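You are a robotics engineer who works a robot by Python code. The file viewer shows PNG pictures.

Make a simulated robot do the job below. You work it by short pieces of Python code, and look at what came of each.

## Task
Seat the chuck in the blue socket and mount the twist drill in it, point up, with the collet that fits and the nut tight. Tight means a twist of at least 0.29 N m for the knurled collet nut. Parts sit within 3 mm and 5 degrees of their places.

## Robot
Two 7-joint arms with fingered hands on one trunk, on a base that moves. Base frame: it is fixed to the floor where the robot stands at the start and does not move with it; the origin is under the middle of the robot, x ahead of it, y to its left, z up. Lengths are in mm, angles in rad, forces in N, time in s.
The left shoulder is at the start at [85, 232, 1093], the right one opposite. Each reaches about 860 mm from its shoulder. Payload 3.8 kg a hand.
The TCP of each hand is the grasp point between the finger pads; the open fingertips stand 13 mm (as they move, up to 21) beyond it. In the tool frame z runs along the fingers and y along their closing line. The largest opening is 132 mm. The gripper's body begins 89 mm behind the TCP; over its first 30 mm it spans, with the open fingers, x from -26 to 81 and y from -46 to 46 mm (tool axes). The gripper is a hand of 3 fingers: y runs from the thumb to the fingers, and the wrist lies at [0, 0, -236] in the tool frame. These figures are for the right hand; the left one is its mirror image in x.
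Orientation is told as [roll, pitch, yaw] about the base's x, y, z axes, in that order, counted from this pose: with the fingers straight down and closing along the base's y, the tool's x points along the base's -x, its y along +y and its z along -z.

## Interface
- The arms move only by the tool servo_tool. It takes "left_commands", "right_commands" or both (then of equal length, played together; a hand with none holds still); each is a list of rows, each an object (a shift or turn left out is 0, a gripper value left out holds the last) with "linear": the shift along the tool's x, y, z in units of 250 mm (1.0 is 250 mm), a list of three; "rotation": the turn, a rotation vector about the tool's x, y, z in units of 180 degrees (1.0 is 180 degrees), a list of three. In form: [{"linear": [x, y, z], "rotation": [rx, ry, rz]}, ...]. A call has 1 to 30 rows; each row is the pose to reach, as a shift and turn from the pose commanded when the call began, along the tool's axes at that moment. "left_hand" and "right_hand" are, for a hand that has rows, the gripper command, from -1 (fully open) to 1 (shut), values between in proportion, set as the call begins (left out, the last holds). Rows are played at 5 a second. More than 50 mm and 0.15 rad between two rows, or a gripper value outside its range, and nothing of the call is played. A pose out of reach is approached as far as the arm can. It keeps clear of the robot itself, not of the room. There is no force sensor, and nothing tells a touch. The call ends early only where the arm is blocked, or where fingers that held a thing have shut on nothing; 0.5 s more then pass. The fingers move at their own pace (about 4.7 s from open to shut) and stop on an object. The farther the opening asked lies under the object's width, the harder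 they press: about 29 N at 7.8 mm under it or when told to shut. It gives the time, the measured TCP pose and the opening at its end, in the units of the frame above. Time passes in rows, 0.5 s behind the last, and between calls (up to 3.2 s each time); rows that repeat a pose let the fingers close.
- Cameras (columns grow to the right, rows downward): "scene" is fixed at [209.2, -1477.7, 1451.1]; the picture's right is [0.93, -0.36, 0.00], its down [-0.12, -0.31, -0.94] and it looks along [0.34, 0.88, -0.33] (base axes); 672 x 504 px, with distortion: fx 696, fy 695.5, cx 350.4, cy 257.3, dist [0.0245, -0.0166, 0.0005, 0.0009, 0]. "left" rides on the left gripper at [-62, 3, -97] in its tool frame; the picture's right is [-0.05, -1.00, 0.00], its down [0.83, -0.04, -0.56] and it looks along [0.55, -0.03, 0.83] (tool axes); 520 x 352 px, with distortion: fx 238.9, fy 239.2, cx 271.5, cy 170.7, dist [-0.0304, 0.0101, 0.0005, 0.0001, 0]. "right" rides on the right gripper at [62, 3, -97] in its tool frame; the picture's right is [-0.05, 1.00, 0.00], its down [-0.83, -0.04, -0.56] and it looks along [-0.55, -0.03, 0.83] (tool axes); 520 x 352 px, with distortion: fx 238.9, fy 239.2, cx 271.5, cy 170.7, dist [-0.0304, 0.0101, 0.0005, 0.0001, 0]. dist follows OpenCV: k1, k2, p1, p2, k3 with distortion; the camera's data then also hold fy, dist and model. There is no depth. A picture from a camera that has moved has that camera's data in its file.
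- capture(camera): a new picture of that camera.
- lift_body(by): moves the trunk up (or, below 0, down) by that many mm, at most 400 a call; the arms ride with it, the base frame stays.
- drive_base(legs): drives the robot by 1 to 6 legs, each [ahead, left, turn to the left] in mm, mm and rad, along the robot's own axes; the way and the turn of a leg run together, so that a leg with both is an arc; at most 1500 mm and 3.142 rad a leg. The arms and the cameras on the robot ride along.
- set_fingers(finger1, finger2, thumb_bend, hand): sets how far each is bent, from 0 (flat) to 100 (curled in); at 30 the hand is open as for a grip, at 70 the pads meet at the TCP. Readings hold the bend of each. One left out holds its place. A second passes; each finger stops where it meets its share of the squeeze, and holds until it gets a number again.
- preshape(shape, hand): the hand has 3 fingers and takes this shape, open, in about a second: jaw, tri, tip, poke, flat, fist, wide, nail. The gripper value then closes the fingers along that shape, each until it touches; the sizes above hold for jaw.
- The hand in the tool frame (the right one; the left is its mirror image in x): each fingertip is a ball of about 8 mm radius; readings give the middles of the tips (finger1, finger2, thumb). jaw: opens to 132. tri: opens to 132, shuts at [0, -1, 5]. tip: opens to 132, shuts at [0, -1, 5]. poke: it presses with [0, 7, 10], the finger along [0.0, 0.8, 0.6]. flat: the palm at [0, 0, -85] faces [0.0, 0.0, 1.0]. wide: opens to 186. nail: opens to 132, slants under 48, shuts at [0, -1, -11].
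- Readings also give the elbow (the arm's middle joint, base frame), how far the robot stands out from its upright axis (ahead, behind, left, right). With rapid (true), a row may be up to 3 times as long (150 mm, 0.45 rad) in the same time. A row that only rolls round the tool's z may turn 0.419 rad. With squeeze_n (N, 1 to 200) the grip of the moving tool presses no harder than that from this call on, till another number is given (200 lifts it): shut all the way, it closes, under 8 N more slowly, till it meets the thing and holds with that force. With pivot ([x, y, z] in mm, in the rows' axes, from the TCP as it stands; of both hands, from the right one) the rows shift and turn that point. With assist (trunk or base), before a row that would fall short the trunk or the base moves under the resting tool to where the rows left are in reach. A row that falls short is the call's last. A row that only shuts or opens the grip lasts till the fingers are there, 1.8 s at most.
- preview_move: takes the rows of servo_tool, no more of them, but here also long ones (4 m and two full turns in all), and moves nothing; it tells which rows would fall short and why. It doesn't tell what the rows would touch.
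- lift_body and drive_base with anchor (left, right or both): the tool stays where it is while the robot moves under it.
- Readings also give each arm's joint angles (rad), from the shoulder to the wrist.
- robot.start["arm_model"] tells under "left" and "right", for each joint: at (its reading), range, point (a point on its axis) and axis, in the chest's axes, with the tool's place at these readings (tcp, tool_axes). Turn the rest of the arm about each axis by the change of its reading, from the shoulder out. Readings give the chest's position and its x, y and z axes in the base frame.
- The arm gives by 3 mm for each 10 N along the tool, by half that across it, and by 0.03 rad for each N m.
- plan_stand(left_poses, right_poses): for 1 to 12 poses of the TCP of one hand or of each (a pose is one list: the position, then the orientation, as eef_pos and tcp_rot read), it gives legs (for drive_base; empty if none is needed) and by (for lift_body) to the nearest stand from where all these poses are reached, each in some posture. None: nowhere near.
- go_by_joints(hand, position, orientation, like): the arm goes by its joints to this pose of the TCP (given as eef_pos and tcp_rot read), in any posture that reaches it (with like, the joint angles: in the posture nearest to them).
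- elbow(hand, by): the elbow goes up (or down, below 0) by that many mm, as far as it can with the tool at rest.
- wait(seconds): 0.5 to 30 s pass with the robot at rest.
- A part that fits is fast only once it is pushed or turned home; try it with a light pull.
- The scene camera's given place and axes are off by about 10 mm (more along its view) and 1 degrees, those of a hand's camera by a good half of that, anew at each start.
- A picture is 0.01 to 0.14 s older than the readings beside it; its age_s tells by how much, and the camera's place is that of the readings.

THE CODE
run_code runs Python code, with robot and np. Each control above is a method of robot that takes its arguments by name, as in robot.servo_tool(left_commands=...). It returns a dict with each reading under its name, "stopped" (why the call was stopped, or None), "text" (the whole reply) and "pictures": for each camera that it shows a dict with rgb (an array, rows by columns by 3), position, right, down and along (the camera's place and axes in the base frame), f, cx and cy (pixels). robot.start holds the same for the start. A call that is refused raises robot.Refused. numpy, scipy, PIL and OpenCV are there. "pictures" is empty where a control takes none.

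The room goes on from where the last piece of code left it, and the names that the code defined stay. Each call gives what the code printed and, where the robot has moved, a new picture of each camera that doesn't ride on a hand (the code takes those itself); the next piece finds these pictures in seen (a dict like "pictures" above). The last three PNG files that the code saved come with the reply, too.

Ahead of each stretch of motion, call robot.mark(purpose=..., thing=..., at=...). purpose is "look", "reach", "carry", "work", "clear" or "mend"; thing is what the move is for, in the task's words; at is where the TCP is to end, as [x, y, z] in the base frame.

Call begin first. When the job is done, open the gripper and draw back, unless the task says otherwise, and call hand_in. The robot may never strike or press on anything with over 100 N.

Request:
begin()

```text
The code runs in /workdir/runs/start0.
t: 0.0
left_eef_pos: [440.0, -18.5, 1111.6]
left_tcp_rot: [-0.001, -0.001, -0.001]
left_finger_gap: 132.0
left_shape: jaw
left_bend: [30.0, 30.0, 30.0]
left_fingertips: [[-11.2, 73.8, 4.9], [11.8, 73.9, 5.2], [0.1, -75.0, 4.2]]
left_joint angles: [2.541, 0.721, -1.302, 1.45, -1.038, 1.805, -0.197]
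left_elbow: [357.4, 256.0, 1265.2]
right_eef_pos: [295.9, -324.7, 1211.5]
right_tcp_rot: [0.0, 0.0, 0.0]
right_finger_gap: 132.0
right_shape: jaw
right_bend: [30.0, 30.0, 30.0]
right_fingertips: [[12.0, 73.5, 4.9], [-12.9, 73.9, 4.7], [-1.0, -75.4, 3.1]]
right_joint angles: [0.867, 2.461, 0.248, 1.719, -0.559, 1.965, 2.124]
right_elbow: [62.7, -452.8, 1310.2]
trunk travel left (down, up): [-376.0, 106.0]
robot x, y, heading: [1.6, -1.8, -0.002]
stands out: [526.0, 280.0, 320.0, 530.0]
chest position: [40.5, 0.2, 1075.3]
chest axes: [[0.8934, 0.0, -0.4493], [0.0, 1.0, 0.0], [0.4493, 0.0, 0.8934]]
at 0 s; pictures: scene
```

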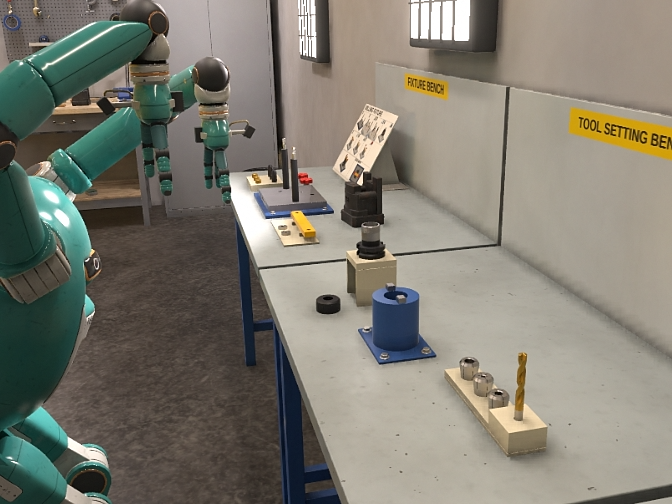

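```python
import cv2, json
from PIL import Image
print({k:v for k,v in robot.start.items() if k not in ('pictures','text')})
P={}
for c in ['scene','left','right']:
    r=robot.capture(camera=c)
    p=r['pictures'][c]; P[c]=p
    print(c,{k:v for k,v in p.items() if k!='rgb'})
Image.fromarray(P['scene']['rgb']).crop((290,190,590,470)).resize((1200,1120),Image.LANCZOS).save('s.png')
Image.fromarray(P['left']['rgb']).resize((1040,704),Image.LANCZOS).save('l.png')
Image.fromarray(P['right']['rgb']).resize((1040,704),Image.LANCZOS).save('r.png')
```

```text
{'stopped': None, 't': 0.0, 'left_eef_pos': [440.0, -18.5, 1111.6], 'left_tcp_rot': [-0.001, -0.001, -0.001], 'left_finger_gap': 132.0, 'left_shape': 'jaw', 'left_bend': [30.0, 30.0, 30.0], 'left_fingertips': [[-11.2, 73.8, 4.9], [11.8, 73.9, 5.2], [0.1, -75.0, 4.2]], 'left_joint angles': [2.541, 0.721, -1.302, 1.45, -1.038, 1.805, -0.197], 'left_elbow': [357.4, 256.0, 1265.2], 'right_eef_pos': [295.9, -324.7, 1211.5], 'right_tcp_rot': [0.0, 0.0, 0.0], 'right_finger_gap': 132.0, 'right_shape': 'jaw', 'right_bend': [30.0, 30.0, 30.0], 'right_fingertips': [[12.0, 73.5, 4.9], [-12.9, 73.9, 4.7], [-1.0, -75.4, 3.1]], 'right_joint angles': [0.867, 2.461, 0.248, 1.719, -0.559, 1.965, 2.124], 'right_elbow': [62.7, -452.8, 1310.2], 'trunk travel left (down, up)': [-376.0, 106.0], 'robot x, y, heading': [1.6, -1.8, -0.002], 'stands out': [526.0, 280.0, 320.0, 530.0], 'chest position': [40.5, 0.2, 1075.3], 'chest axes': [[0.8934, 0.0, -0.4493], [0.0, 1.0, 0.0], [0.4493, 0.0, 0.8934]], 'arm_model': {'left': {'at': [2.54033, 0.72082, -1.30167, 1.45002, -1.0383, 1.80554, -0.1967], 'range': [[-1.15192, 2.96706], [-0.40143, 2.56563], [-2.56563, 2.56563], [0.03491, 2.51327], [-2.86234, 2.86234], [-2.00713, 2.00713], [-3.00197, 3.00197]],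 'point': [[20.0, 173.9, 0.0], [31.5, 231.9, 35.6], [81.5, 248.1, 116.8], [198.1, 257.0, 312.0], [219.5, 174.6, 364.0], [232.8, -18.4, 423.4], [257.5, -18.4, 374.3]], 'axis': [[0.0, -0.9553, -0.2955], [-0.8246, -0.1672, 0.5404], [-0.5163, -0.1679, -0.8398], [0.8564, -0.0971, -0.5071], [-0.0657, 0.9536, -0.2937], [0.876, 0.1961, 0.4406], [-0.4494, 0.0003, 0.8933]], 'slides': [False, False, False, False, False, False, False], 'tcp': [339.0, -18.4, 212.3], 'tool_axes': [[-0.8933, -0.0006, -0.4494], [-0.0004, 1.0, -0.0005], [0.4494, -0.0003, -0.8933]]}, 'right': {'at': [0.86795, 2.46144, 0.24731, 1.71863, -0.55903, 1.96507, 2.12354], 'range': [[-1.15192, 2.96706], [-0.40143, 2.56563], [-2.56563, 2.56563], [0.03491, 2.51327], [-2.86234, 2.86234], [-2.00713, 2.00713], [-3.00197, 3.00197]], 'point': [[20.0, -173.9, 0.0], [35.6, -240.8, 6.9], [-5.5, -307.2, 63.9], [-87.5, -450.8, 220.3], [-47.5, -423.1, 307.4], [59.5, -325.0, 448.3], [84.3, -325.0, 399.2]], 'axis': [[0.0, -0.9553, 0.2955], [-0.6464, -0.2255, -0.7289], [-0.425, -0.6871, 0.5894], [-0.7727, 0.6145, 0.1592], [0.529, 0.4847, 0.6966], [-0.4689, 0.8511, -0.2361], [0.4498, 0.0, -0.8931]], 'slides': [False, False, False, False, False, False, False], 'tcp': [165.9, -325.0, 237.2], 'tool_axes': [[-0.8931, -0.0001, -0.4498], [-0.0001, 1.0, 0.0], [0.4498, 0.0, -0.8931]]}}}
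scene {'position': array([  209.2, -1477.7,  1451.1]), 'right': array([ 0.9325, -0.3612,  0.    ]), 'down': array([-0.1203, -0.3106, -0.9429]), 'along': array([ 0.3406,  0.8793, -0.3331]), 'f': 696.0, 'cx': 350.4, 'cy': 257.3, 'fy': 695.5, 'dist': array([ 0.0245, -0.0166,  0.0005,  0.0009,  0.    ]), 'model': 'radial', 'age_s': 0.026}
left {'position': array([ 500.6,  -15.3, 1209.2]), 'right': array([ 0.0541, -0.9985,  0.0014]), 'down': array([-0.831 , -0.0442,  0.5545]), 'along': array([-0.5536, -0.0311, -0.8322]), 'f': 238.9, 'cx': 271.5, 'cy': 170.7, 'fy': 239.2, 'dist': array([-0.0304,  0.0101,  0.0005,  0.0001,  0.    ]), 'model': 'radial', 'age_s': 0.027}
right {'position': array([ 233.8, -320.9, 1311.6]), 'right': array([ 5.180e-02,  9.987e-01, -8.000e-04]), 'down': array([ 0.8311, -0.0426,  0.5545]), 'along': array([ 0.5537, -0.0293, -0.8322]), 'f': 238.9, 'cx': 271.5, 'cy': 170.7, 'fy': 239.2, 'dist': array([-0.0304,  0.0101,  0.0005,  0.0001,  0.    ]), 'model': 'radial', 'age_s': 0.021}
at 0 s; pictures: s.png, l.png, r.png
```

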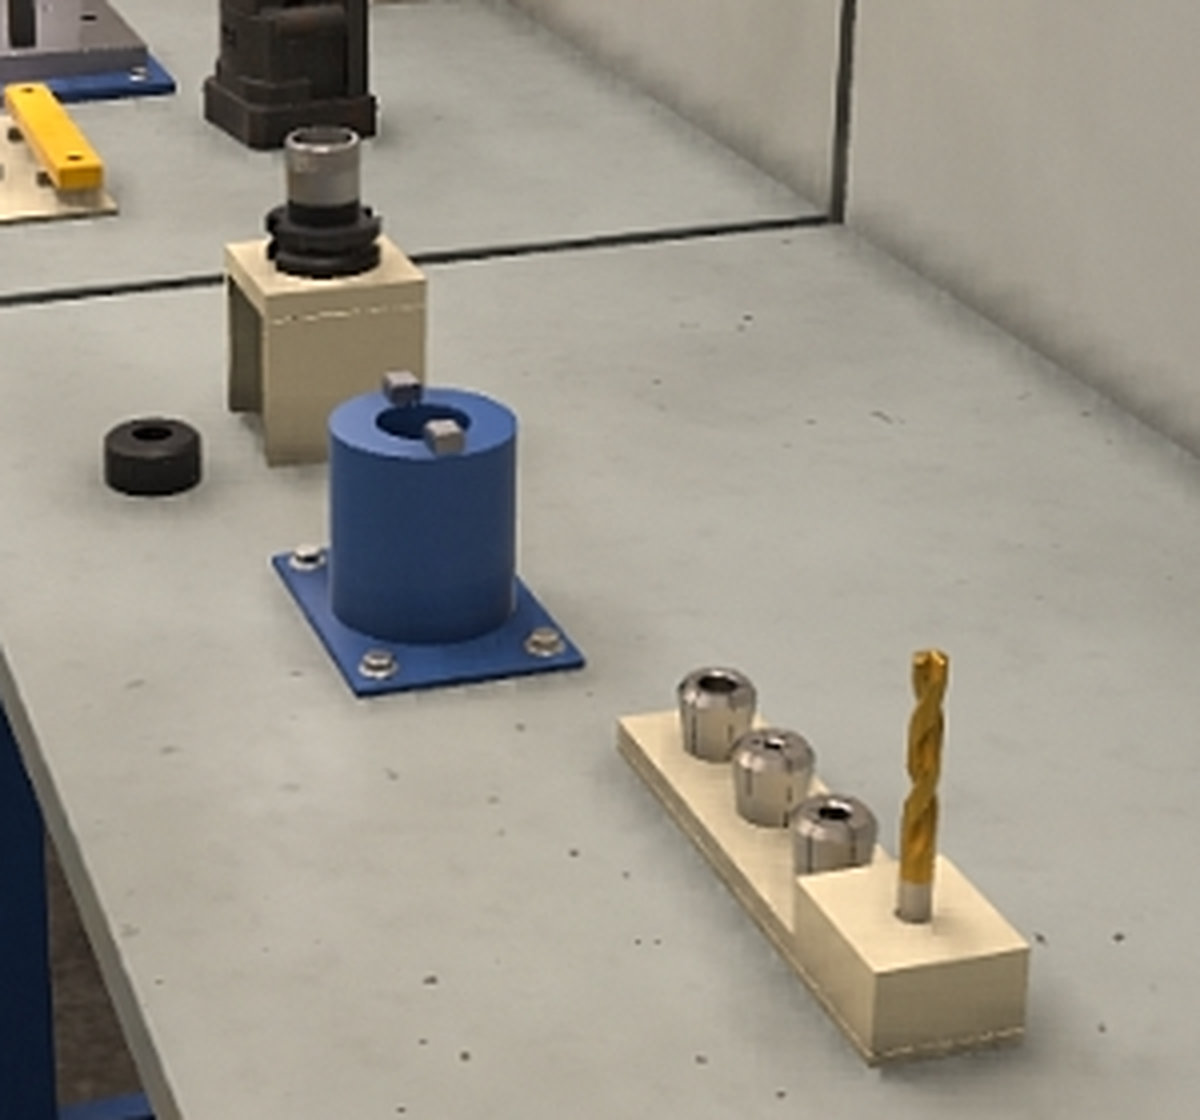

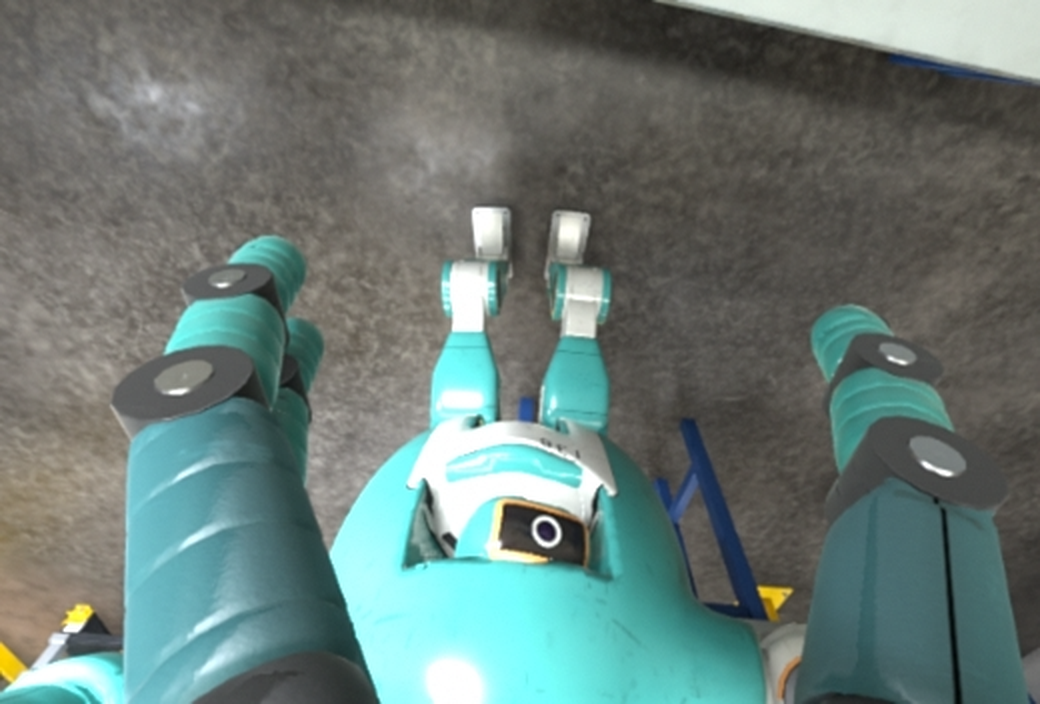

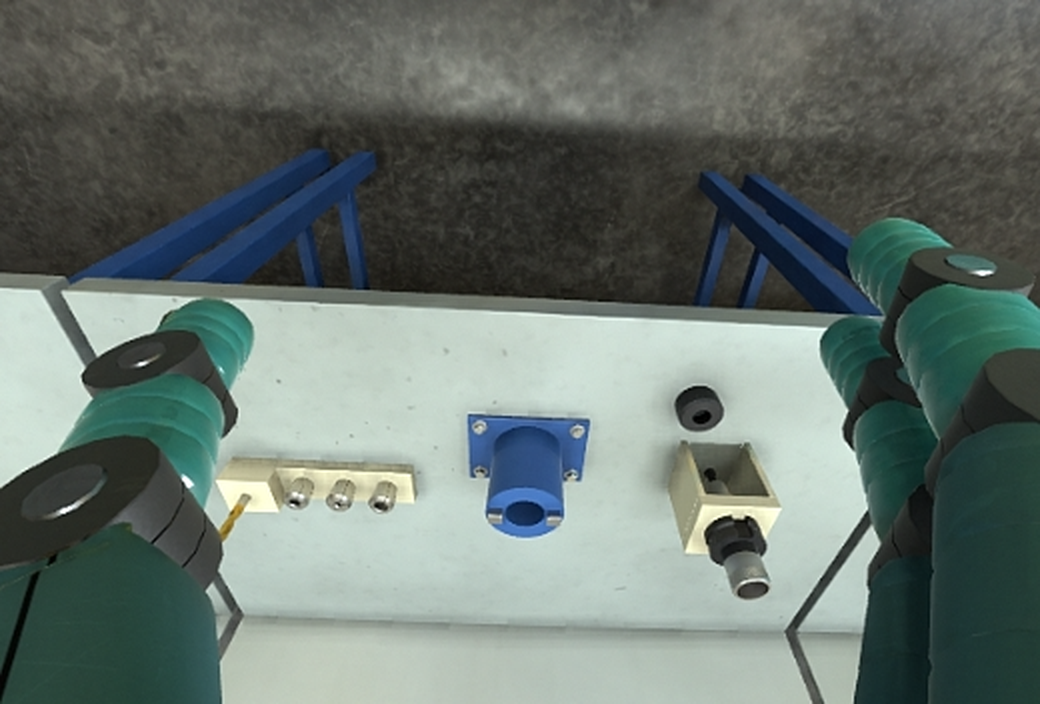

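```python
from scipy.spatial.transform import Rotation as Rot
from scipy.optimize import least_squares
def KD(p): return np.array([[p['f'],0,p['cx']],[0,p['fy'],p['cy']],[0,0,1.]]),np.array(p['dist'],float)
def camR(p): return np.array([p['right'],p['down'],p['along']],float)
def ray(p,uv):
    K,D=KD(p); x=cv2.undistortPoints(np.array([[uv]],float),K,D)[0,0]
    d=camR(p).T@np.array([x[0],x[1],1.]); return np.array(p['position'],float),d/np.linalg.norm(d)
def proj(p,X):
    X=np.atleast_2d(np.array(X,float)); K,D=KD(p); c=(X-p['position'])@camR(p).T
    return cv2.projectPoints(c,np.zeros(3),np.zeros(3),K,D)[0][:,0]
def onz(p,uv,z):
    o,d=ray(p,uv); return o+d*(z-o[2])/d[2]
def tri(obs):
    A=np.zeros((3,3));b=np.zeros(3)
    for p,uv in obs:
        o,d=ray(p,uv);M=np.eye(3)-np.outer(d,d);A+=M;b+=M@o
    X=np.linalg.solve(A,b)
    return X,[np.round(proj(p,X)[0]-uv,1) for p,uv in obs]
def crop(p,box,s,name,grid=10,pts=None,gain=1.0,gamma=1.0):
    x0,y0,x1,y1=box
    a=p['rgb'][y0:y1,x0:x1].astype(float)/255
    a=np.clip(a*gain,0,1)**gamma
    im=cv2.resize((a*255).astype(np.uint8),None,fx=s,fy=s,interpolation=cv2.INTER_CUBIC)
    if grid:
        for x in range((x0+grid-1)//grid*grid,x1,grid):
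            X=int((x-x0+.5)*s); cv2.line(im,(X,0),(X,8),(255,0,0),1); cv2.putText(im,str(x),(X-12,20),0,0.4,(255,0,0),1)
            for y in range((y0+grid-1)//grid*grid,y1,grid):
                cv2.circle(im,(X,int((y-y0+.5)*s)),1,(255,0,0),-1)
        for y in range((y0+grid-1)//grid*grid,y1,grid):
            Y=int((y-y0+.5)*s); cv2.line(im,(0,Y),(8,Y),(255,0,0),1); cv2.putText(im,str(y),(10,Y+4),0,0.4,(255,0,0),1)
    if pts is not None:
        for u,v in pts:
            cv2.circle(im,(int(round((u-x0+.5)*s)),int(round((v-y0+.5)*s))),1,(0,255,0),-1)
    Image.fromarray(im).save(name)
P0=dict(P)
crop(P['right'],(225,180,405,310),7,'a.png')
crop(P['right'],(95,210,225,280),9,'b.png')
crop(P['scene'],(305,210,445,370),7,'c.png')
```

```text
at 0 s; pictures: a.png, b.png, c.png
```

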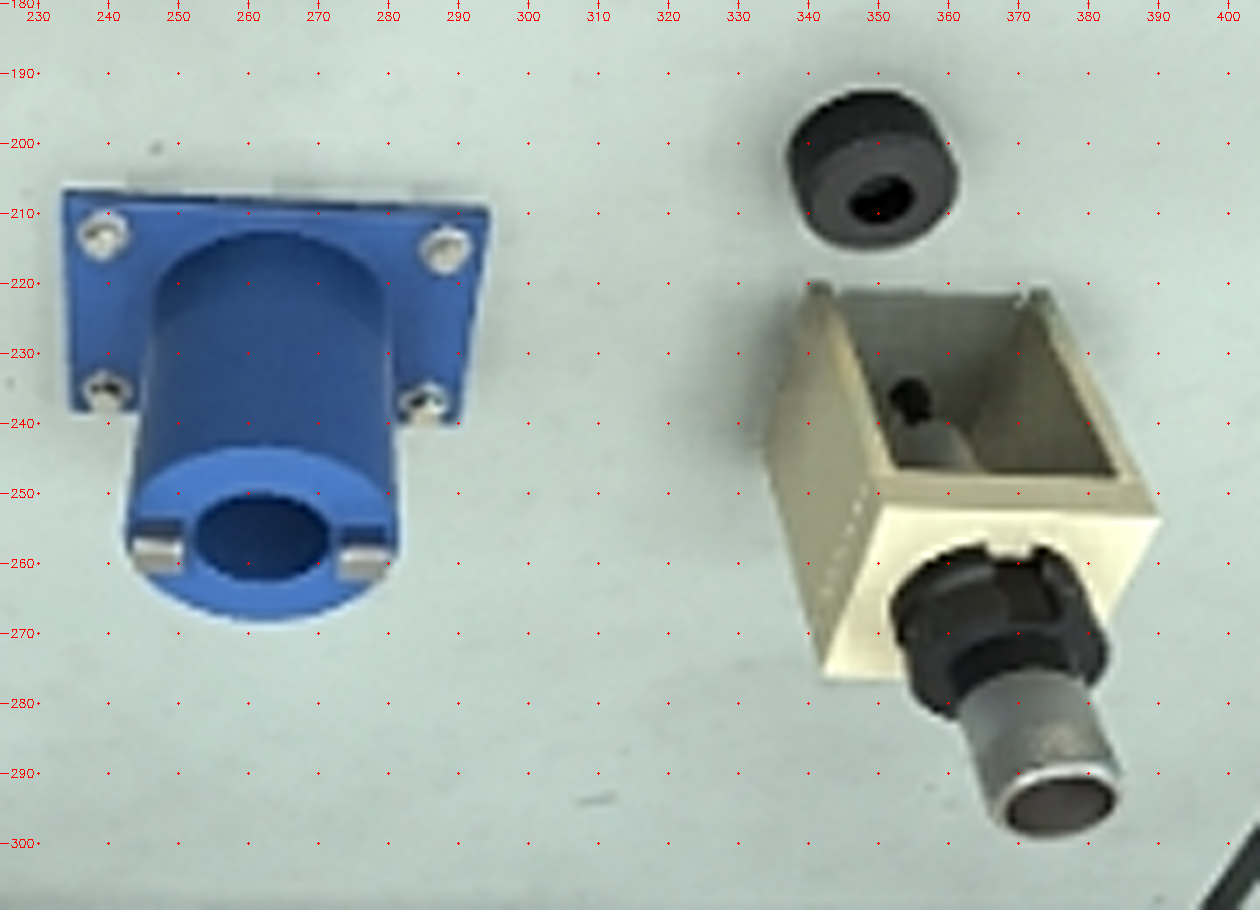

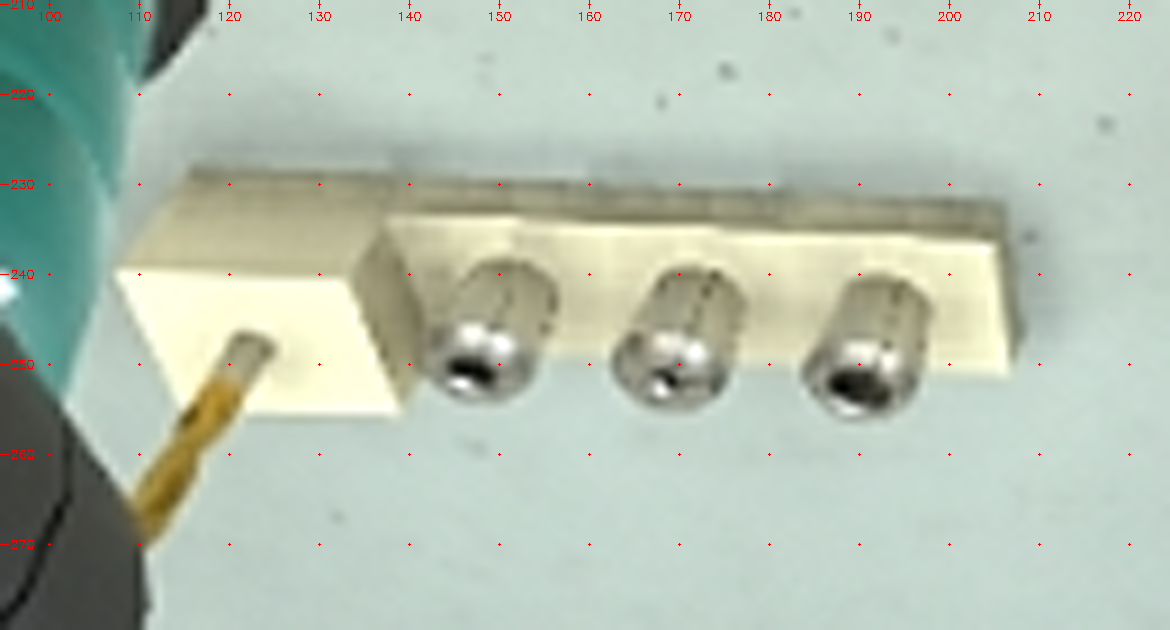

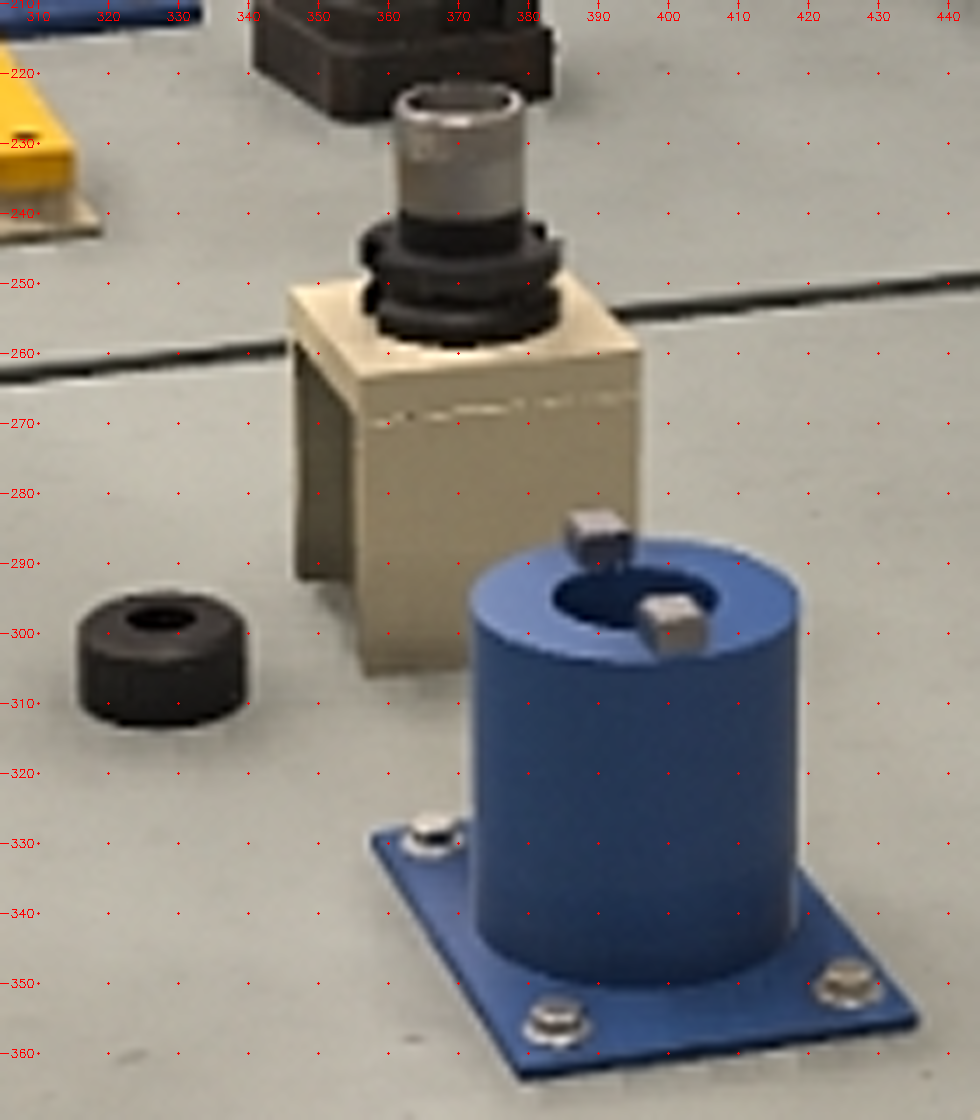

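```python
S=P0['scene'];R0=P0['right']
crop(S,(435,340,560,465),8,'c.png')
F={'sock':((395.2,295.0),(262,256.3)),'nut':((327.5,297.8),(350.5,208)),'chuck':((370.2,224.2),(375.8,294.4)),
'key1':((400.3,296.2),(247,258.5)),'key2':((389.8,283.8),(276.5,260)),
'plA':((379,362.3),(233.7,207.2)),'plB':((357.5,328.7),(294.3,210)),'plC':((435.5,354.8),(234.7,238.5)),
'stA':((355.7,263.5),(350.5,252.3)),'stB':((345.5,251),(390,253.5)),'stC':((396,259.5),(342,276.3)),
'c1':((469,361),(190,252.3)),'c2':((483.2,375.8),(169,251.6)),'c3':((498,393),(147,250.6)),
'blkA':((509,432.5),(107.3,239.3)),'blkB':((489.5,409.3),(133,240.5)),'drillb':((518.5,418.3),(122.3,248))}
for k,(a,b) in F.items():
    X,e=tri([(S,a),(R0,b)]);print(k,X.round(1),e)
```

```text
sock [ 729.  -370.   943.5] [array([-0.2,  0.3]), array([0. , 0.3])]
nut [ 671.2 -137.5  852.4] [array([-1.2,  1.5]), array([0.3, 1.6])]
chuck [ 789.4 -106.6 1008.2] [array([ 0.8, -1.9]), array([-0.6, -2.2])]
key1 [ 722.3 -405.1  954.7] [array([-0.5,  0.8]), array([0.1, 0.7])]
key2 [ 733.3 -334.8  952.5] [array([-0.2,  0.4]), array([0.1, 0.4])]
plA [ 661.5 -442.7  845.3] [array([-2.2,  2.4]), array([0.2, 2.3])]
plB [ 684.1 -282.6  838.8] [array([-1.6,  1.8]), array([0.2, 1.8])]
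plC [ 773.1 -455.4  849. ] [array([-0.6,  0.8]), array([0.1, 0.7])]
stA [ 735.8 -151.7  933.7] [array([ 0.2, -0.4]), array([-0.1, -0.4])]
stB [751.4 -49.2 928.8] [array([ 0.4, -0.8]), array([-0.2, -0.9])]
stC [ 827.8 -163.4  937.1] [array([ 0.6, -1.3]), array([-0.3, -1.3])]
c1 [ 771.8 -573.4  894.3] [array([-0.8,  1.2]), array([0. , 0.9])]
c2 [ 764.5 -629.6  896.5] [array([-1. ,  1.5]), array([0. , 1.1])]
c3 [ 755.  -687.3  898.8] [array([-1.1,  1.6]), array([-0. ,  1.1])]
blkA [ 711.4 -781.6  896.1] [array([-2.1,  2.7]), array([-0.1,  1.8])]
blkB [ 721.4 -716.3  893.3] [array([-1.8,  2.3]), array([-0. ,  1.7])]
drillb [ 746.  -754.7  896. ] [array([-1.5,  2. ]), array([-0.1,  1.3])]
at 0 s; pictures: c.png
```

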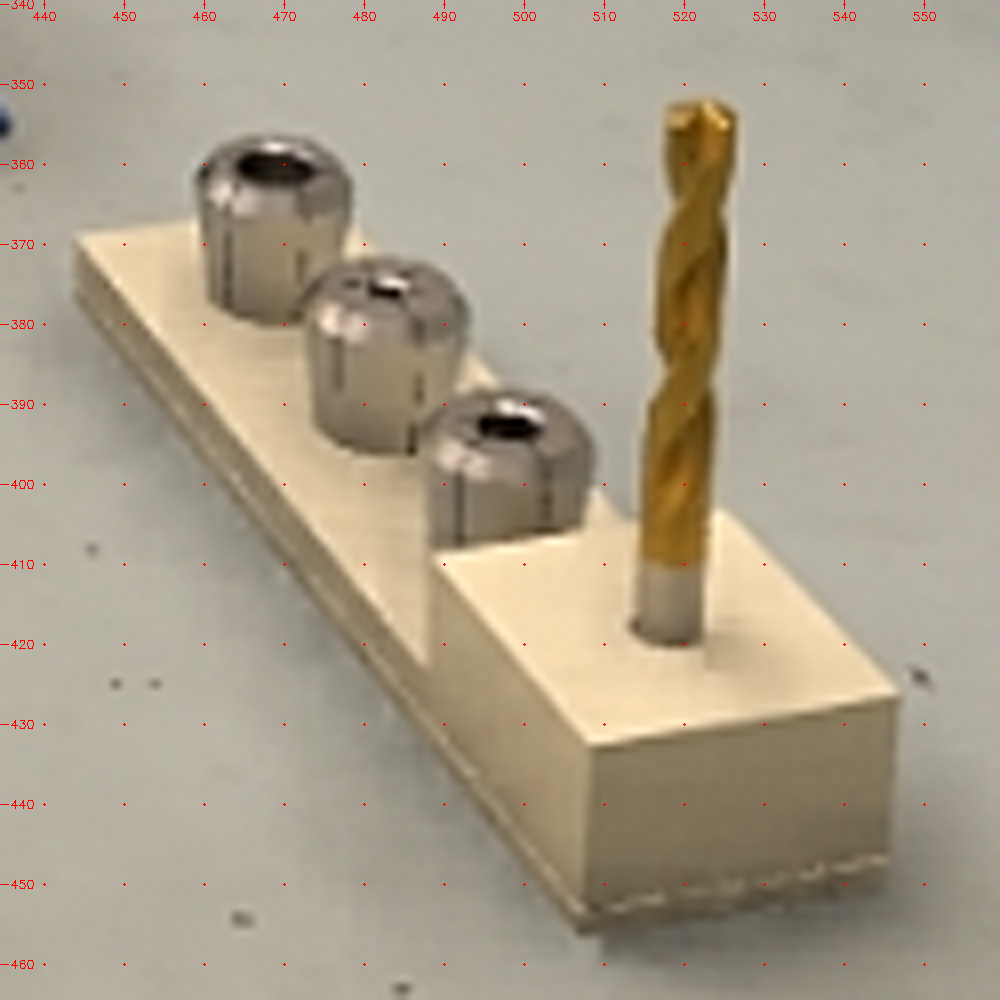

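```python
for i in range(3):
    r=robot.capture(camera='right'); print({k:v for k,v in r.items() if k not in('pictures',)} if i==0 else '', {k:v for k,v in r['pictures']['right'].items() if k in('position','right','down','along')})
for uv in [(40,146),(200,153),(400,162),(130,308),(390,316)]: print(uv,onz(R0,uv,835).round())
for uv in [(259,268),(347,500),(232,200),(499,245)]: print(uv,onz(S,uv,835).round())
L0=P0['left']
for uv,z in [((245,104),60),((235,131),250),((255,211),900),((255,211),700)]: print(uv,onz(L0,uv,z).round())
print(onz(R0,(160,77),0),onz(R0,(185,78),0),onz(R0,(353,87),0))
print(robot.plan_stand(left_poses=[[789,-107,990,0,0,0],[789,-107,1110,0,0,0],[729,-370,1110,0,0,-1.4],[671,-137,845,0,0,0]],right_poses=[[755,-687,890,0,0,0],[746,-755,980,0,0,0],[729,-370,1150,0,0,0]]))
```

```text
{'stopped': None, 'text': 'taken', 'taken': ''} {'position': array([ 233.8, -320.9, 1311.6]), 'right': array([ 5.180e-02,  9.987e-01, -8.000e-04]), 'down': array([ 0.8311, -0.0426,  0.5545]), 'along': array([ 0.5537, -0.0293, -0.8322])}
 {'position': array([ 233.8, -320.9, 1311.6]), 'right': array([ 5.180e-02,  9.987e-01, -8.000e-04]), 'down': array([ 0.8311, -0.0426,  0.5545]), 'along': array([ 0.5537, -0.0293, -0.8322])}
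 {'position': array([ 233.8, -320.9, 1311.6]), 'right': array([ 5.180e-02,  9.987e-01, -8.000e-04]), 'down': array([ 0.8311, -0.0426,  0.5545]), 'along': array([ 0.5537, -0.0293, -0.8322])}
(40, 146) [ 456. -863.  835.]
(200, 153) [ 494. -499.  835.]
(400, 162) [542. -34. 835.]
(130, 308) [1178. -935.  835.]
(390, 316) [1294.  113.  835.]
(259, 268) [593. 156. 835.]
(347, 500) [ 483. -757.  835.]
(232, 200) [672. 853. 835.]
(499, 245) [1264.   95.  835.]
(245, 104) [120.  92.  60.]
(235, 131) [ 61. 119. 250.]
(255, 211) [209.  -3. 900.]
(255, 211) [ 20.   6. 700.]
[ 483.36315145 -924.0973132     0.        ] [ 496.28820945 -792.81693048    0.        ] [589.16393152  98.65117439   0.        ]
{'stopped': None, 'text': 'legs: [[450.0, -225.0, 0.0]]\nby: 100.0', 'legs': [[450.0, -225.0, 0.0]], 'by': 100.0, 'pictures': {}}
at 0 s; pictures: scene
```

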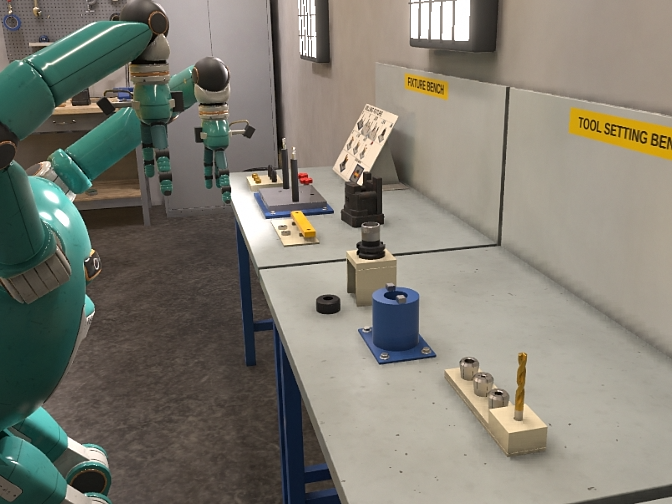

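```python
AM=robot.start['arm_model']
RD=np.diag([-1.,1,-1])
def rpy2R(r): return Rot.from_euler('xyz',r).as_matrix()@RD
def R2rpy(R): return Rot.from_matrix(R@RD.T).as_euler('xyz')
def Rz(a): c,s=np.cos(a),np.sin(a); return np.array([[c,-s,0],[s,c,0],[0,0,1.]])
def Ry(a): c,s=np.cos(a),np.sin(a); return np.array([[c,0,s],[0,1,0],[-s,0,c]])
def Rx(a): c,s=np.cos(a),np.sin(a); return np.array([[1,0,0],[0,c,-s],[0,s,c]])
def rod(a,t):
    K=np.array([[0,-a[2],a[1]],[a[2],0,-a[0]],[-a[1],a[0],0]]);return np.eye(3)+np.sin(t)*K+(1-np.cos(t))*K@K
MM={h:dict(at=np.array(AM[h]['at']),rg=np.array(AM[h]['range']),pt=np.array(AM[h]['point']),ax=np.array(AM[h]['axis'])/np.linalg.norm(AM[h]['axis'],axis=1)[:,None],tcp=np.array(AM[h]['tcp']),R=np.array(AM[h]['tool_axes']).T) for h in AM}
def fk(h,q):
    m=MM[h];R=np.eye(3);t=np.zeros(3);pts=[];axs=[]
    for i in range(7):
        pts.append(R@m['pt'][i]+t);axs.append(R@m['ax'][i])
        Ri=rod(m['ax'][i],q[i]-m['at'][i]); t=t+R@(m['pt'][i]-Ri@m['pt'][i]);R=R@Ri
    return R@m['tcp']+t,R@m['R'],np.array(pts),np.array(axs)
def ik(h,p,R,ch,q0,marg=0.05,it=60):
    cp,cR=ch;p=cR.T@(np.array(p)-cp);R=cR.T@R;q=np.array(q0,float);rg=MM[h]['rg'];lo=rg[:,0]+marg;hi=rg[:,1]-marg;mid=rg.mean(1);hw=(rg[:,1]-rg[:,0])/2
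    for k in range(it):
        x,Q,pts,axs=fk(h,q);e=np.r_[(p-x)/300,Rot.from_matrix(R@Q.T).as_rotvec()]
        J=np.r_[np.cross(axs,x-pts).T/300,axs.T]
        u=(q-mid)/hw; g=-0.15*u**7 if k<it-10 else 0*u
        w=np.ones(7)
        for _ in range(3):
            Jw=J*w;Ji=Jw.T@np.linalg.inv(Jw@Jw.T+1e-4*np.eye(6));dq=Ji@e+(g*w-Ji@Jw@(g*w))
            bad=((q>=hi)&(dq>0))|((q<=lo)&(dq<0))
            if not bad.any():break
            w[bad]=0
        dq*=min(1,0.3/max(abs(dq).max(),1e-9));q=np.clip(q+dq,lo,hi)
    return q,np.linalg.norm(e)*300,cR@pts[3]+cp
st=robot.start
cR0=np.array(st['chest axes']).T;cp0=np.array(st['chest position'])
def chest(x,y,th,dz): return Rz(th)@cp0+[x,y,dz],Rz(th)@cR0
for h in['left','right']:
    x,Q,pts,_=fk(h,st[h+'_joint angles']);print(cR0@x+cp0,R2rpy(cR0@Q),(pts@cR0.T+cp0).round())
ch=chest(250,-305,-0.12,100)
qL=np.array(st['left_joint angles']);qR=np.array(st['right_joint angles'])
np.set_printoptions(suppress=True,linewidth=160,precision=3)
for nm,p in dict(ch=[789,-107,990],chup=[789,-107,1110],sockup=[729,-370,1110],sock=[729,-370,1000],nut=[671,-137,850]).items():
    for yaw in [-1.57,0,1.57]:
        q,e,el=ik('left',p,rpy2R([0,0,yaw]),ch,qL);print('L',nm,yaw,q.round(2),round(e,1),el.round())
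for nm,p in dict(col=[755,-687,890],dr=[746,-755,980],sockup=[729,-370,1160],sock=[729,-370,1030]).items():
    for tilt in [0,0.5]:
        q,e,el=ik('right',p,rpy2R([0,-tilt,0]),ch,qR);print('R',nm,tilt,q.round(2),round(e,1),el.round())
```

```text
[ 438.72876526  -18.29084622 1112.86357306] [-0.00078234 -0.00056674  0.00038578] [[  58.  174. 1066.]
 [  85.  232. 1093.]
 [ 166.  248. 1143.]
 [ 358.  257. 1265.]
 [ 400.  175. 1302.]
 [ 439.  -18. 1349.]
 [ 439.  -18. 1294.]]
[ 295.34910796 -324.71020279 1212.45323147] [4.71537013e-05 1.33406579e-04 2.30116103e-04] [[  58. -174. 1066.]
 [  75. -241. 1065.]
 [  64. -307. 1135.]
 [  62. -451. 1311.]
 [ 136. -423. 1371.]
 [ 295. -325. 1449.]
 [ 295. -325. 1394.]]
L ch -1.57 [ 1.98  1.38 -1.41  1.82 -1.38  1.49 -2.14] 0.0 [ 603.  127. 1246.]
L ch 0 [ 2.05  1.38 -1.51  1.82 -1.36  1.45 -0.58] 0.0 [ 602.  125. 1256.]
L ch 1.57 [ 2.11  1.39 -1.58  1.82 -1.34  1.42  0.98] 0.0 [ 601.  123. 1265.]
L chup -1.57 [ 2.29  1.39 -1.48  1.7  -1.2   1.68 -2.2 ] 0.0 [ 593.  115. 1302.]
L chup 0 [ 2.34  1.39 -1.55  1.7  -1.19  1.66 -0.64] 0.0 [ 590.  113. 1309.]
L chup 1.57 [ 2.36  1.39 -1.58  1.7  -1.18  1.65  0.92] 0.0 [ 589.  113. 1312.]
L sockup -1.57 [ 2.42  0.74 -1.47  1.52 -1.13  1.59 -1.73] 0.0 [ 656.  -80. 1328.]
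L sockup 0 [ 2.44  0.75 -1.5   1.52 -1.11  1.57 -0.16] 0.0 [ 654.  -81. 1332.]
L sockup 1.57 [ 2.46  0.75 -1.53  1.52 -1.1   1.56  1.4 ] 0.0 [ 652.  -81. 1337.]
L sock -1.57 [ 2.22  0.72 -1.49  1.64 -1.33  1.45 -1.64] 0.0 [ 679.  -77. 1264.]
L sock 0 [ 2.25  0.72 -1.53  1.64 -1.3   1.42 -0.08] 0.0 [ 676.  -78. 1273.]
L sock 1.57 [ 2.29  0.72 -1.59  1.64 -1.26  1.38  1.48] 0.0 [ 673.  -80. 1283.]
L nut -1.57 [ 1.68  1.35 -1.48  2.24 -1.76  1.26 -1.71] 0.0 [ 603.  138. 1183.]
L nut 0 [ 1.75  1.35 -1.56  2.24 -1.75  1.22 -0.13] 0.0 [ 606.  134. 1194.]
L nut 1.57 [ 1.82  1.35 -1.65  2.24 -1.74  1.18  1.44] 0.0 [ 608.  130. 1205.]
R col 0 [-1.1   2.52  1.3   1.43 -1.29  1.16  2.01] 3.0 [ 488. -779. 1237.]
R col 0.5 [-0.8   2.34  0.83  1.92 -1.94  0.57  2.66] 0.0 [ 436. -808. 1278.]
R dr 0 [-0.69  2.45  0.88  1.36 -1.    1.23  1.75] 0.0 [ 460. -781. 1300.]
R dr 0.5 [ 0.86  1.66 -0.35  1.97 -1.76  1.13  2.12] 0.0 [ 357. -870. 1188.]
R sockup 0 [-0.36  2.52  1.29  1.53 -0.92  1.37  2.71] 231.6 [ 463. -751. 1341.]
R sockup 0.5 [-0.74  2.52  1.85  1.96 -1.55  1.43  2.95] 130.2 [ 455. -747. 1353.]
R sock 0 [-0.94  2.52  1.76  1.65 -1.36  1.45  2.94] 262.8 [ 477. -758. 1312.]
R sock 0.5 [-0.88  2.52  1.65  2.   -1.69  1.23  2.95] 144.3 [ 471. -755. 1326.]
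at 0 s; pictures: none, as the robot has not moved
```

```python
crop(S,(120,50,270,215),6,'a.png',grid=0)
def RT(h,yaw,tilt=0):
    # hand leans toward its camera side by tilt
    s=1 if h=='left' else -1
    return Rz(yaw)@Ry(s*tilt)@RD
def ikm(h,p,R,ch):
    best=None
    for j7 in (-2,0,2):
      for q0 in ([2,1,-1.4,1.7,-1.3,1.4,j7],[.8,.6,-.3,1.7,0,.3,j7]):
        q,e,el=ik(h,p,R,ch,q0);rg=MM[h]['rg'];m=np.minimum(q-rg[:,0],rg[:,1]-q).min()
        sc=e-m
        if best is None or sc<best[0]:best=(sc,q,e,el,m)
    return best[1:]
for dz in (0,100):
    ch=chest(250,-320,-0.12,dz);print('dz',dz)
    for h,nm,p,yaw,t in [('left','chup',[789,-107,1115],1.57,0),('left','sockup',[729,-370,1115],0,0),('left','nut',[671,-137,850],1.57,.45),('left','nutup',[729,-370,1160],1.57,.45),
      ('right','col',[755,-687,890],-0.8,0),('right','colup',[729,-370,1080],0.6,0),('right','dr',[746,-755,960],0,1.1),('right','dr',[746,-755,960],0.6,1.1),('right','drup',[729,-370,1140],0.6,1.1),('right','drup',[729,-370,1140],1.2,1.1)]:
        q,e,el,m=ikm(h,p,RT(h,yaw,t),ch);print(h,nm,yaw,q.round(2),round(e,1),el.round(),round(m,2))
    for yaw in np.arange(3,-3.1,-1):
        q,e,el,m=ikm('left',[729,-370,1030],RT('left',yaw,.42),ch);print('  cone',yaw,q.round(2),round(e,1),round(m,2))
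```

```text
dz 0
left chup 1.57 [ 2.73 -0.04  1.84  1.47  1.08  1.85 -0.78] 0.0 [ 570. -287. 1257.] 0.16
left sockup 0 [ 2.65  0.76 -1.56  1.33 -0.94  1.73 -0.3 ] 0.0 [ 620.  -99. 1288.] 0.28
left nut 1.57 [ 1.02  1.71 -0.61  2.26  1.88 -1.05 -2.21] 0.0 [ 491.  201. 1105.] 0.26
left nutup 1.57 [ 2.44  1.   -1.2   1.51 -0.98  1.53  1.33] 0.0 [ 634.  -14. 1246.] 0.48
right col -0.8 [ 1.83  1.37 -1.24  1.64  1.7  -1.57 -0.18] 0.0 [ 491. -828. 1121.] 0.43
right colup 0.6 [ 2.58  0.73 -1.53  1.39 -0.99  1.67  2.06] 0.0 [ 570. -619. 1271.] 0.34
right dr 0 [-0.25  1.69  0.63  2.25  0.67 -0.63 -0.43] 0.0 [ 271. -888. 1110.] 0.26
right dr 0.6 [-0.44  1.77  0.71  1.81 -0.41  0.49  0.41] 0.0 [ 280. -885. 1132.] 0.7
right drup 0.6 [ 1.82  0.93 -0.53  2.3   1.09 -1.49 -0.64] 0.0 [ 579. -742. 1089.] 0.21
right drup 1.2 [ 1.74  1.14 -0.58  2.    1.82 -0.99 -1.56] 0.0 [ 536. -794. 1092.] 0.51
  cone 3.0 [ 2.42  0.86 -1.35  1.92  1.62 -1.57  0.  ] 0.0 0.44
  cone 2.0 [ 2.2   1.04 -1.17  1.92 -1.36  1.35  1.98] 0.0 0.6
  cone 1.0 [ 2.33  0.97 -1.44  1.55 -0.86  1.4   0.63] 0.0 0.61
  cone 0.0 [ 2.5   0.65 -1.76  1.11 -0.63  1.76 -0.52] 0.0 0.25
  cone -1.0 [ 2.61  0.44 -1.89  1.04 -0.77  1.89 -1.48] 0.0 0.12
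  cone -2.0 [ 2.63  0.54 -1.71  1.42 -1.14  1.77 -2.15] 0.0 0.23
  cone -3.0 [ 2.49  0.79 -1.44  1.85  1.67 -1.62  0.27] 0.0 0.39
dz 100
left chup 1.57 [ 2.35  1.42 -1.56  1.69 -1.18  1.67  0.89] 0.0 [ 583.  106. 1310.] 0.33
left sockup 0 [ 2.53  0.79 -1.62  1.56 -1.03  1.5  -0.21] 0.0 [ 641.  -84. 1356.] 0.44
left nut 1.57 [ 1.05  1.6  -0.94  2.19  1.65 -0.86 -2.23] 0.0 [ 509.  195. 1167.] 0.32
left nutup 1.57 [ 2.28  1.06 -1.24  1.75 -1.09  1.33  1.37] 0.0 [ 646.   11. 1304.] 0.68
right col -0.8 [ 1.58  1.29 -1.15  1.64  1.54 -1.45 -0.17] 0.0 [ 494. -829. 1163.] 0.56
right colup 0.6 [ 2.42  0.75 -1.55  1.58 -1.13  1.5   2.15] 0.0 [ 592. -636. 1326.] 0.51
right dr 0 [ 0.17  1.71 -0.12  2.22  0.07 -0.57  0.04] 0.0 [ 299. -890. 1191.] 0.29
right dr 0.6 [ 0.19  1.41  0.13  1.8  -0.95  0.57  0.61] 0.0 [ 276. -886. 1106.] 0.71
right drup 0.6 [ 1.41  0.69 -0.43  2.43  0.76 -1.6  -0.81] 0.0 [ 566. -712. 1048.] 0.08
right drup 1.2 [ 1.55  1.18 -0.7   2.13 -1.44  0.78  1.52] 0.0 [ 513. -814. 1153.] 0.39
  cone 3.0 [ 2.22  0.82 -1.41  2.03  1.4  -1.5   0.13] 0.0 0.48
  cone 2.0 [ 1.77  0.91 -0.92  2.02  1.44 -1.46 -1.11] 0.0 0.49
  cone 1.0 [ 2.18  0.96 -1.5   1.66 -0.98  1.22  0.62] 0.0 0.79
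  cone 0.0 [ 2.35  0.65 -1.77  1.24 -0.73  1.57 -0.51] 0.0 0.44
  cone -1.0 [ 2.43  0.45 -1.83  1.17 -0.91  1.73 -1.37] 0.0 0.28
  cone -2.0 [ 2.47  0.51 -1.73  1.54 -1.27  1.64 -2.02] 0.0 0.37
  cone -3.0 [ 2.45  0.74 -1.67  1.95  1.55 -1.39  0.41] 0.0 0.51
at 0 s; pictures: a.png
```

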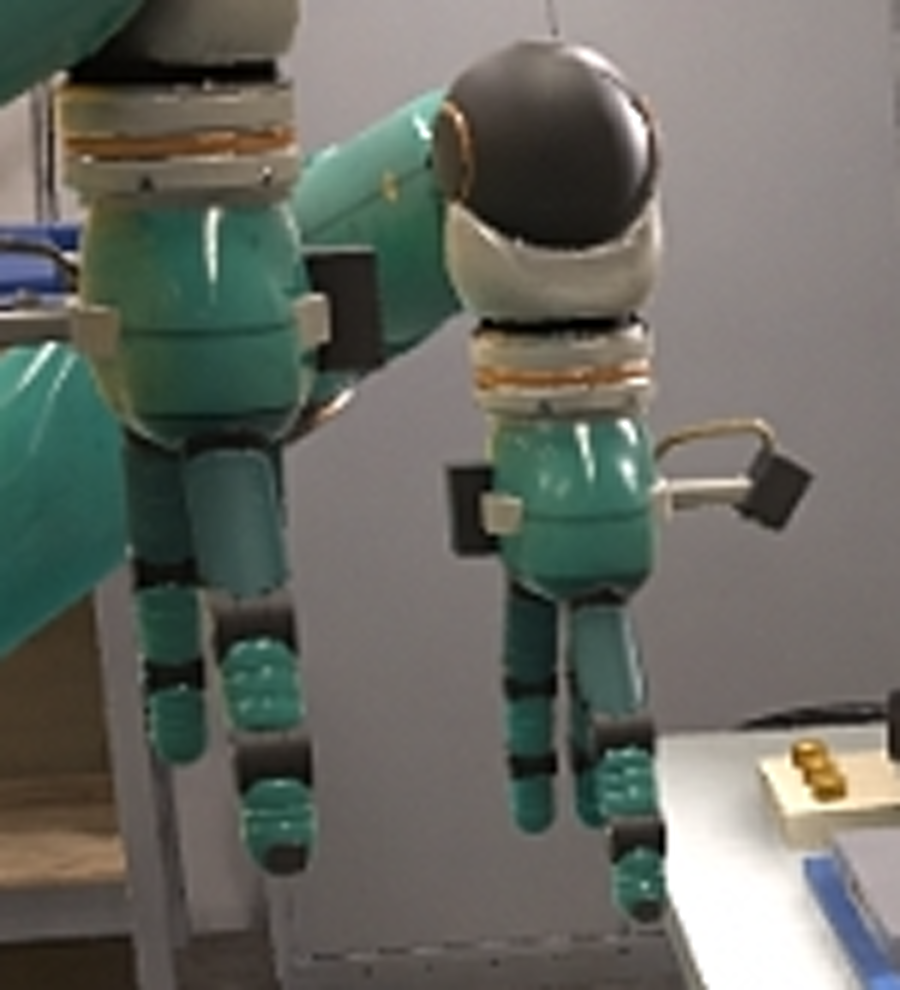

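```python
LAST=dict(robot.start); V=[]
def upd(r):
    for k,v in r.items():
        if k not in('pictures','text'): LAST[k]=v
    return r
def pose(h): return np.array(LAST[h+'_eef_pos'],float),rpy2R(LAST[h+'_tcp_rot'])
def snap(c):
    p=robot.capture(camera=c)['pictures'][c];p['cam']=c;p['id']=len(V);p['rd']=dict(LAST);V.append(p);return p
def show(h): print('t',LAST['t'],'stop',LAST['stopped'],h,LAST[h+'_eef_pos'],LAST[h+'_tcp_rot'],'gap',LAST[h+'_finger_gap'],LAST[h+'_fingertips'],'q',LAST[h+'_joint angles'])
def full(p,name,s=2): crop(p,(0,0,p['rgb'].shape[1],p['rgb'].shape[0]),s,name,grid=40)
for c in ['scene','left','right']:
    p=P0[c];p['cam']=c;p['id']=len(V);p['rd']=dict(LAST);V.append(p)
robot.mark(purpose='reach',thing='chuck',at=[685,-390,1200])
r=upd(robot.drive_base(legs=[[266,-302,-0.12]]));print(r['text'])
a=snap('left');b=snap('right')
if not r['stopped']:
    r=upd(robot.lift_body(by=90));print(r['text'])
    snap('left');snap('right');snap('scene')
full(a,'a.png');full(b,'b.png')
```

```text
t: 3.3
left_eef_pos: [678.8, -386.1, 1112.6]
left_tcp_rot: [0.0, 0.001, -0.116]
left_finger_gap: 132.0
left_shape: jaw
left_bend: [30.0, 30.0, 30.0]
left_fingertips: [[-11.2, 73.8, 4.9], [11.8, 73.9, 5.2], [0.1, -75.0, 4.2]]
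left_joint angles: [2.541, 0.721, -1.302, 1.45, -1.038, 1.806, -0.197]
left_elbow: [632.5, -103.1, 1263.6]
right_eef_pos: [499.0, -674.3, 1213.0]
right_tcp_rot: [0.0, -0.002, -0.117]
right_finger_gap: 132.0
right_shape: jaw
right_bend: [30.0, 30.0, 30.0]
right_fingertips: [[12.0, 73.5, 4.9], [-12.9, 73.9, 4.7], [-1.0, -75.4, 3.1]]
right_joint angles: [0.867, 2.461, 0.248, 1.719, -0.559, 1.965, 2.124]
right_elbow: [254.3, -772.8, 1309.8]
trunk travel left (down, up): [-376.0, 106.0]
robot x, y, heading: [244.8, -321.2, -0.118]
stands out: [526.0, 280.0, 321.0, 530.0]
chest position: [286.4, -323.2, 1074.5]
chest axes: [[0.8875, -0.1048, -0.4487], [0.117, 0.9931, -0.0005], [0.4457, -0.052, 0.8937]]
t: 5.6
left_eef_pos: [679.3, -387.7, 1202.0]
left_tcp_rot: [-0.004, 0.0, -0.115]
left_finger_gap: 132.0
left_shape: jaw
left_bend: [30.0, 30.0, 30.0]
left_fingertips: [[-11.2, 73.8, 4.9], [11.8, 73.9, 5.2], [0.1, -75.0, 4.2]]
left_joint angles: [2.145, 0.578, -1.121, 1.281, -1.216, 1.904, -0.293]
left_elbow: [606.1, -118.6, 1328.2]
right_eef_pos: [501.3, -674.9, 1300.8]
right_tcp_rot: [-0.002, -0.004, -0.117]
right_finger_gap: 132.0
right_shape: jaw
right_bend: [30.0, 30.0, 30.0]
right_fingertips: [[12.0, 73.5, 4.9], [-12.9, 73.9, 4.7], [-1.0, -75.4, 3.1]]
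right_joint angles: [0.379, 2.56, 0.264, 1.634, -0.524, 1.815, 1.944]
right_elbow: [225.3, -731.8, 1440.7]
trunk travel left (down, up): [-466.0, 16.0]
robot x, y, heading: [245.1, -321.5, -0.118]
stands out: [527.0, 280.0, 313.0, 491.0]
chest position: [242.6, -316.7, 1170.3]
chest axes: [[0.9734, -0.1147, -0.1985], [0.1171, 0.9931, 0.0], [0.1971, -0.0233, 0.9801]]
at 6 s; pictures: scene, a.png, b.png
```

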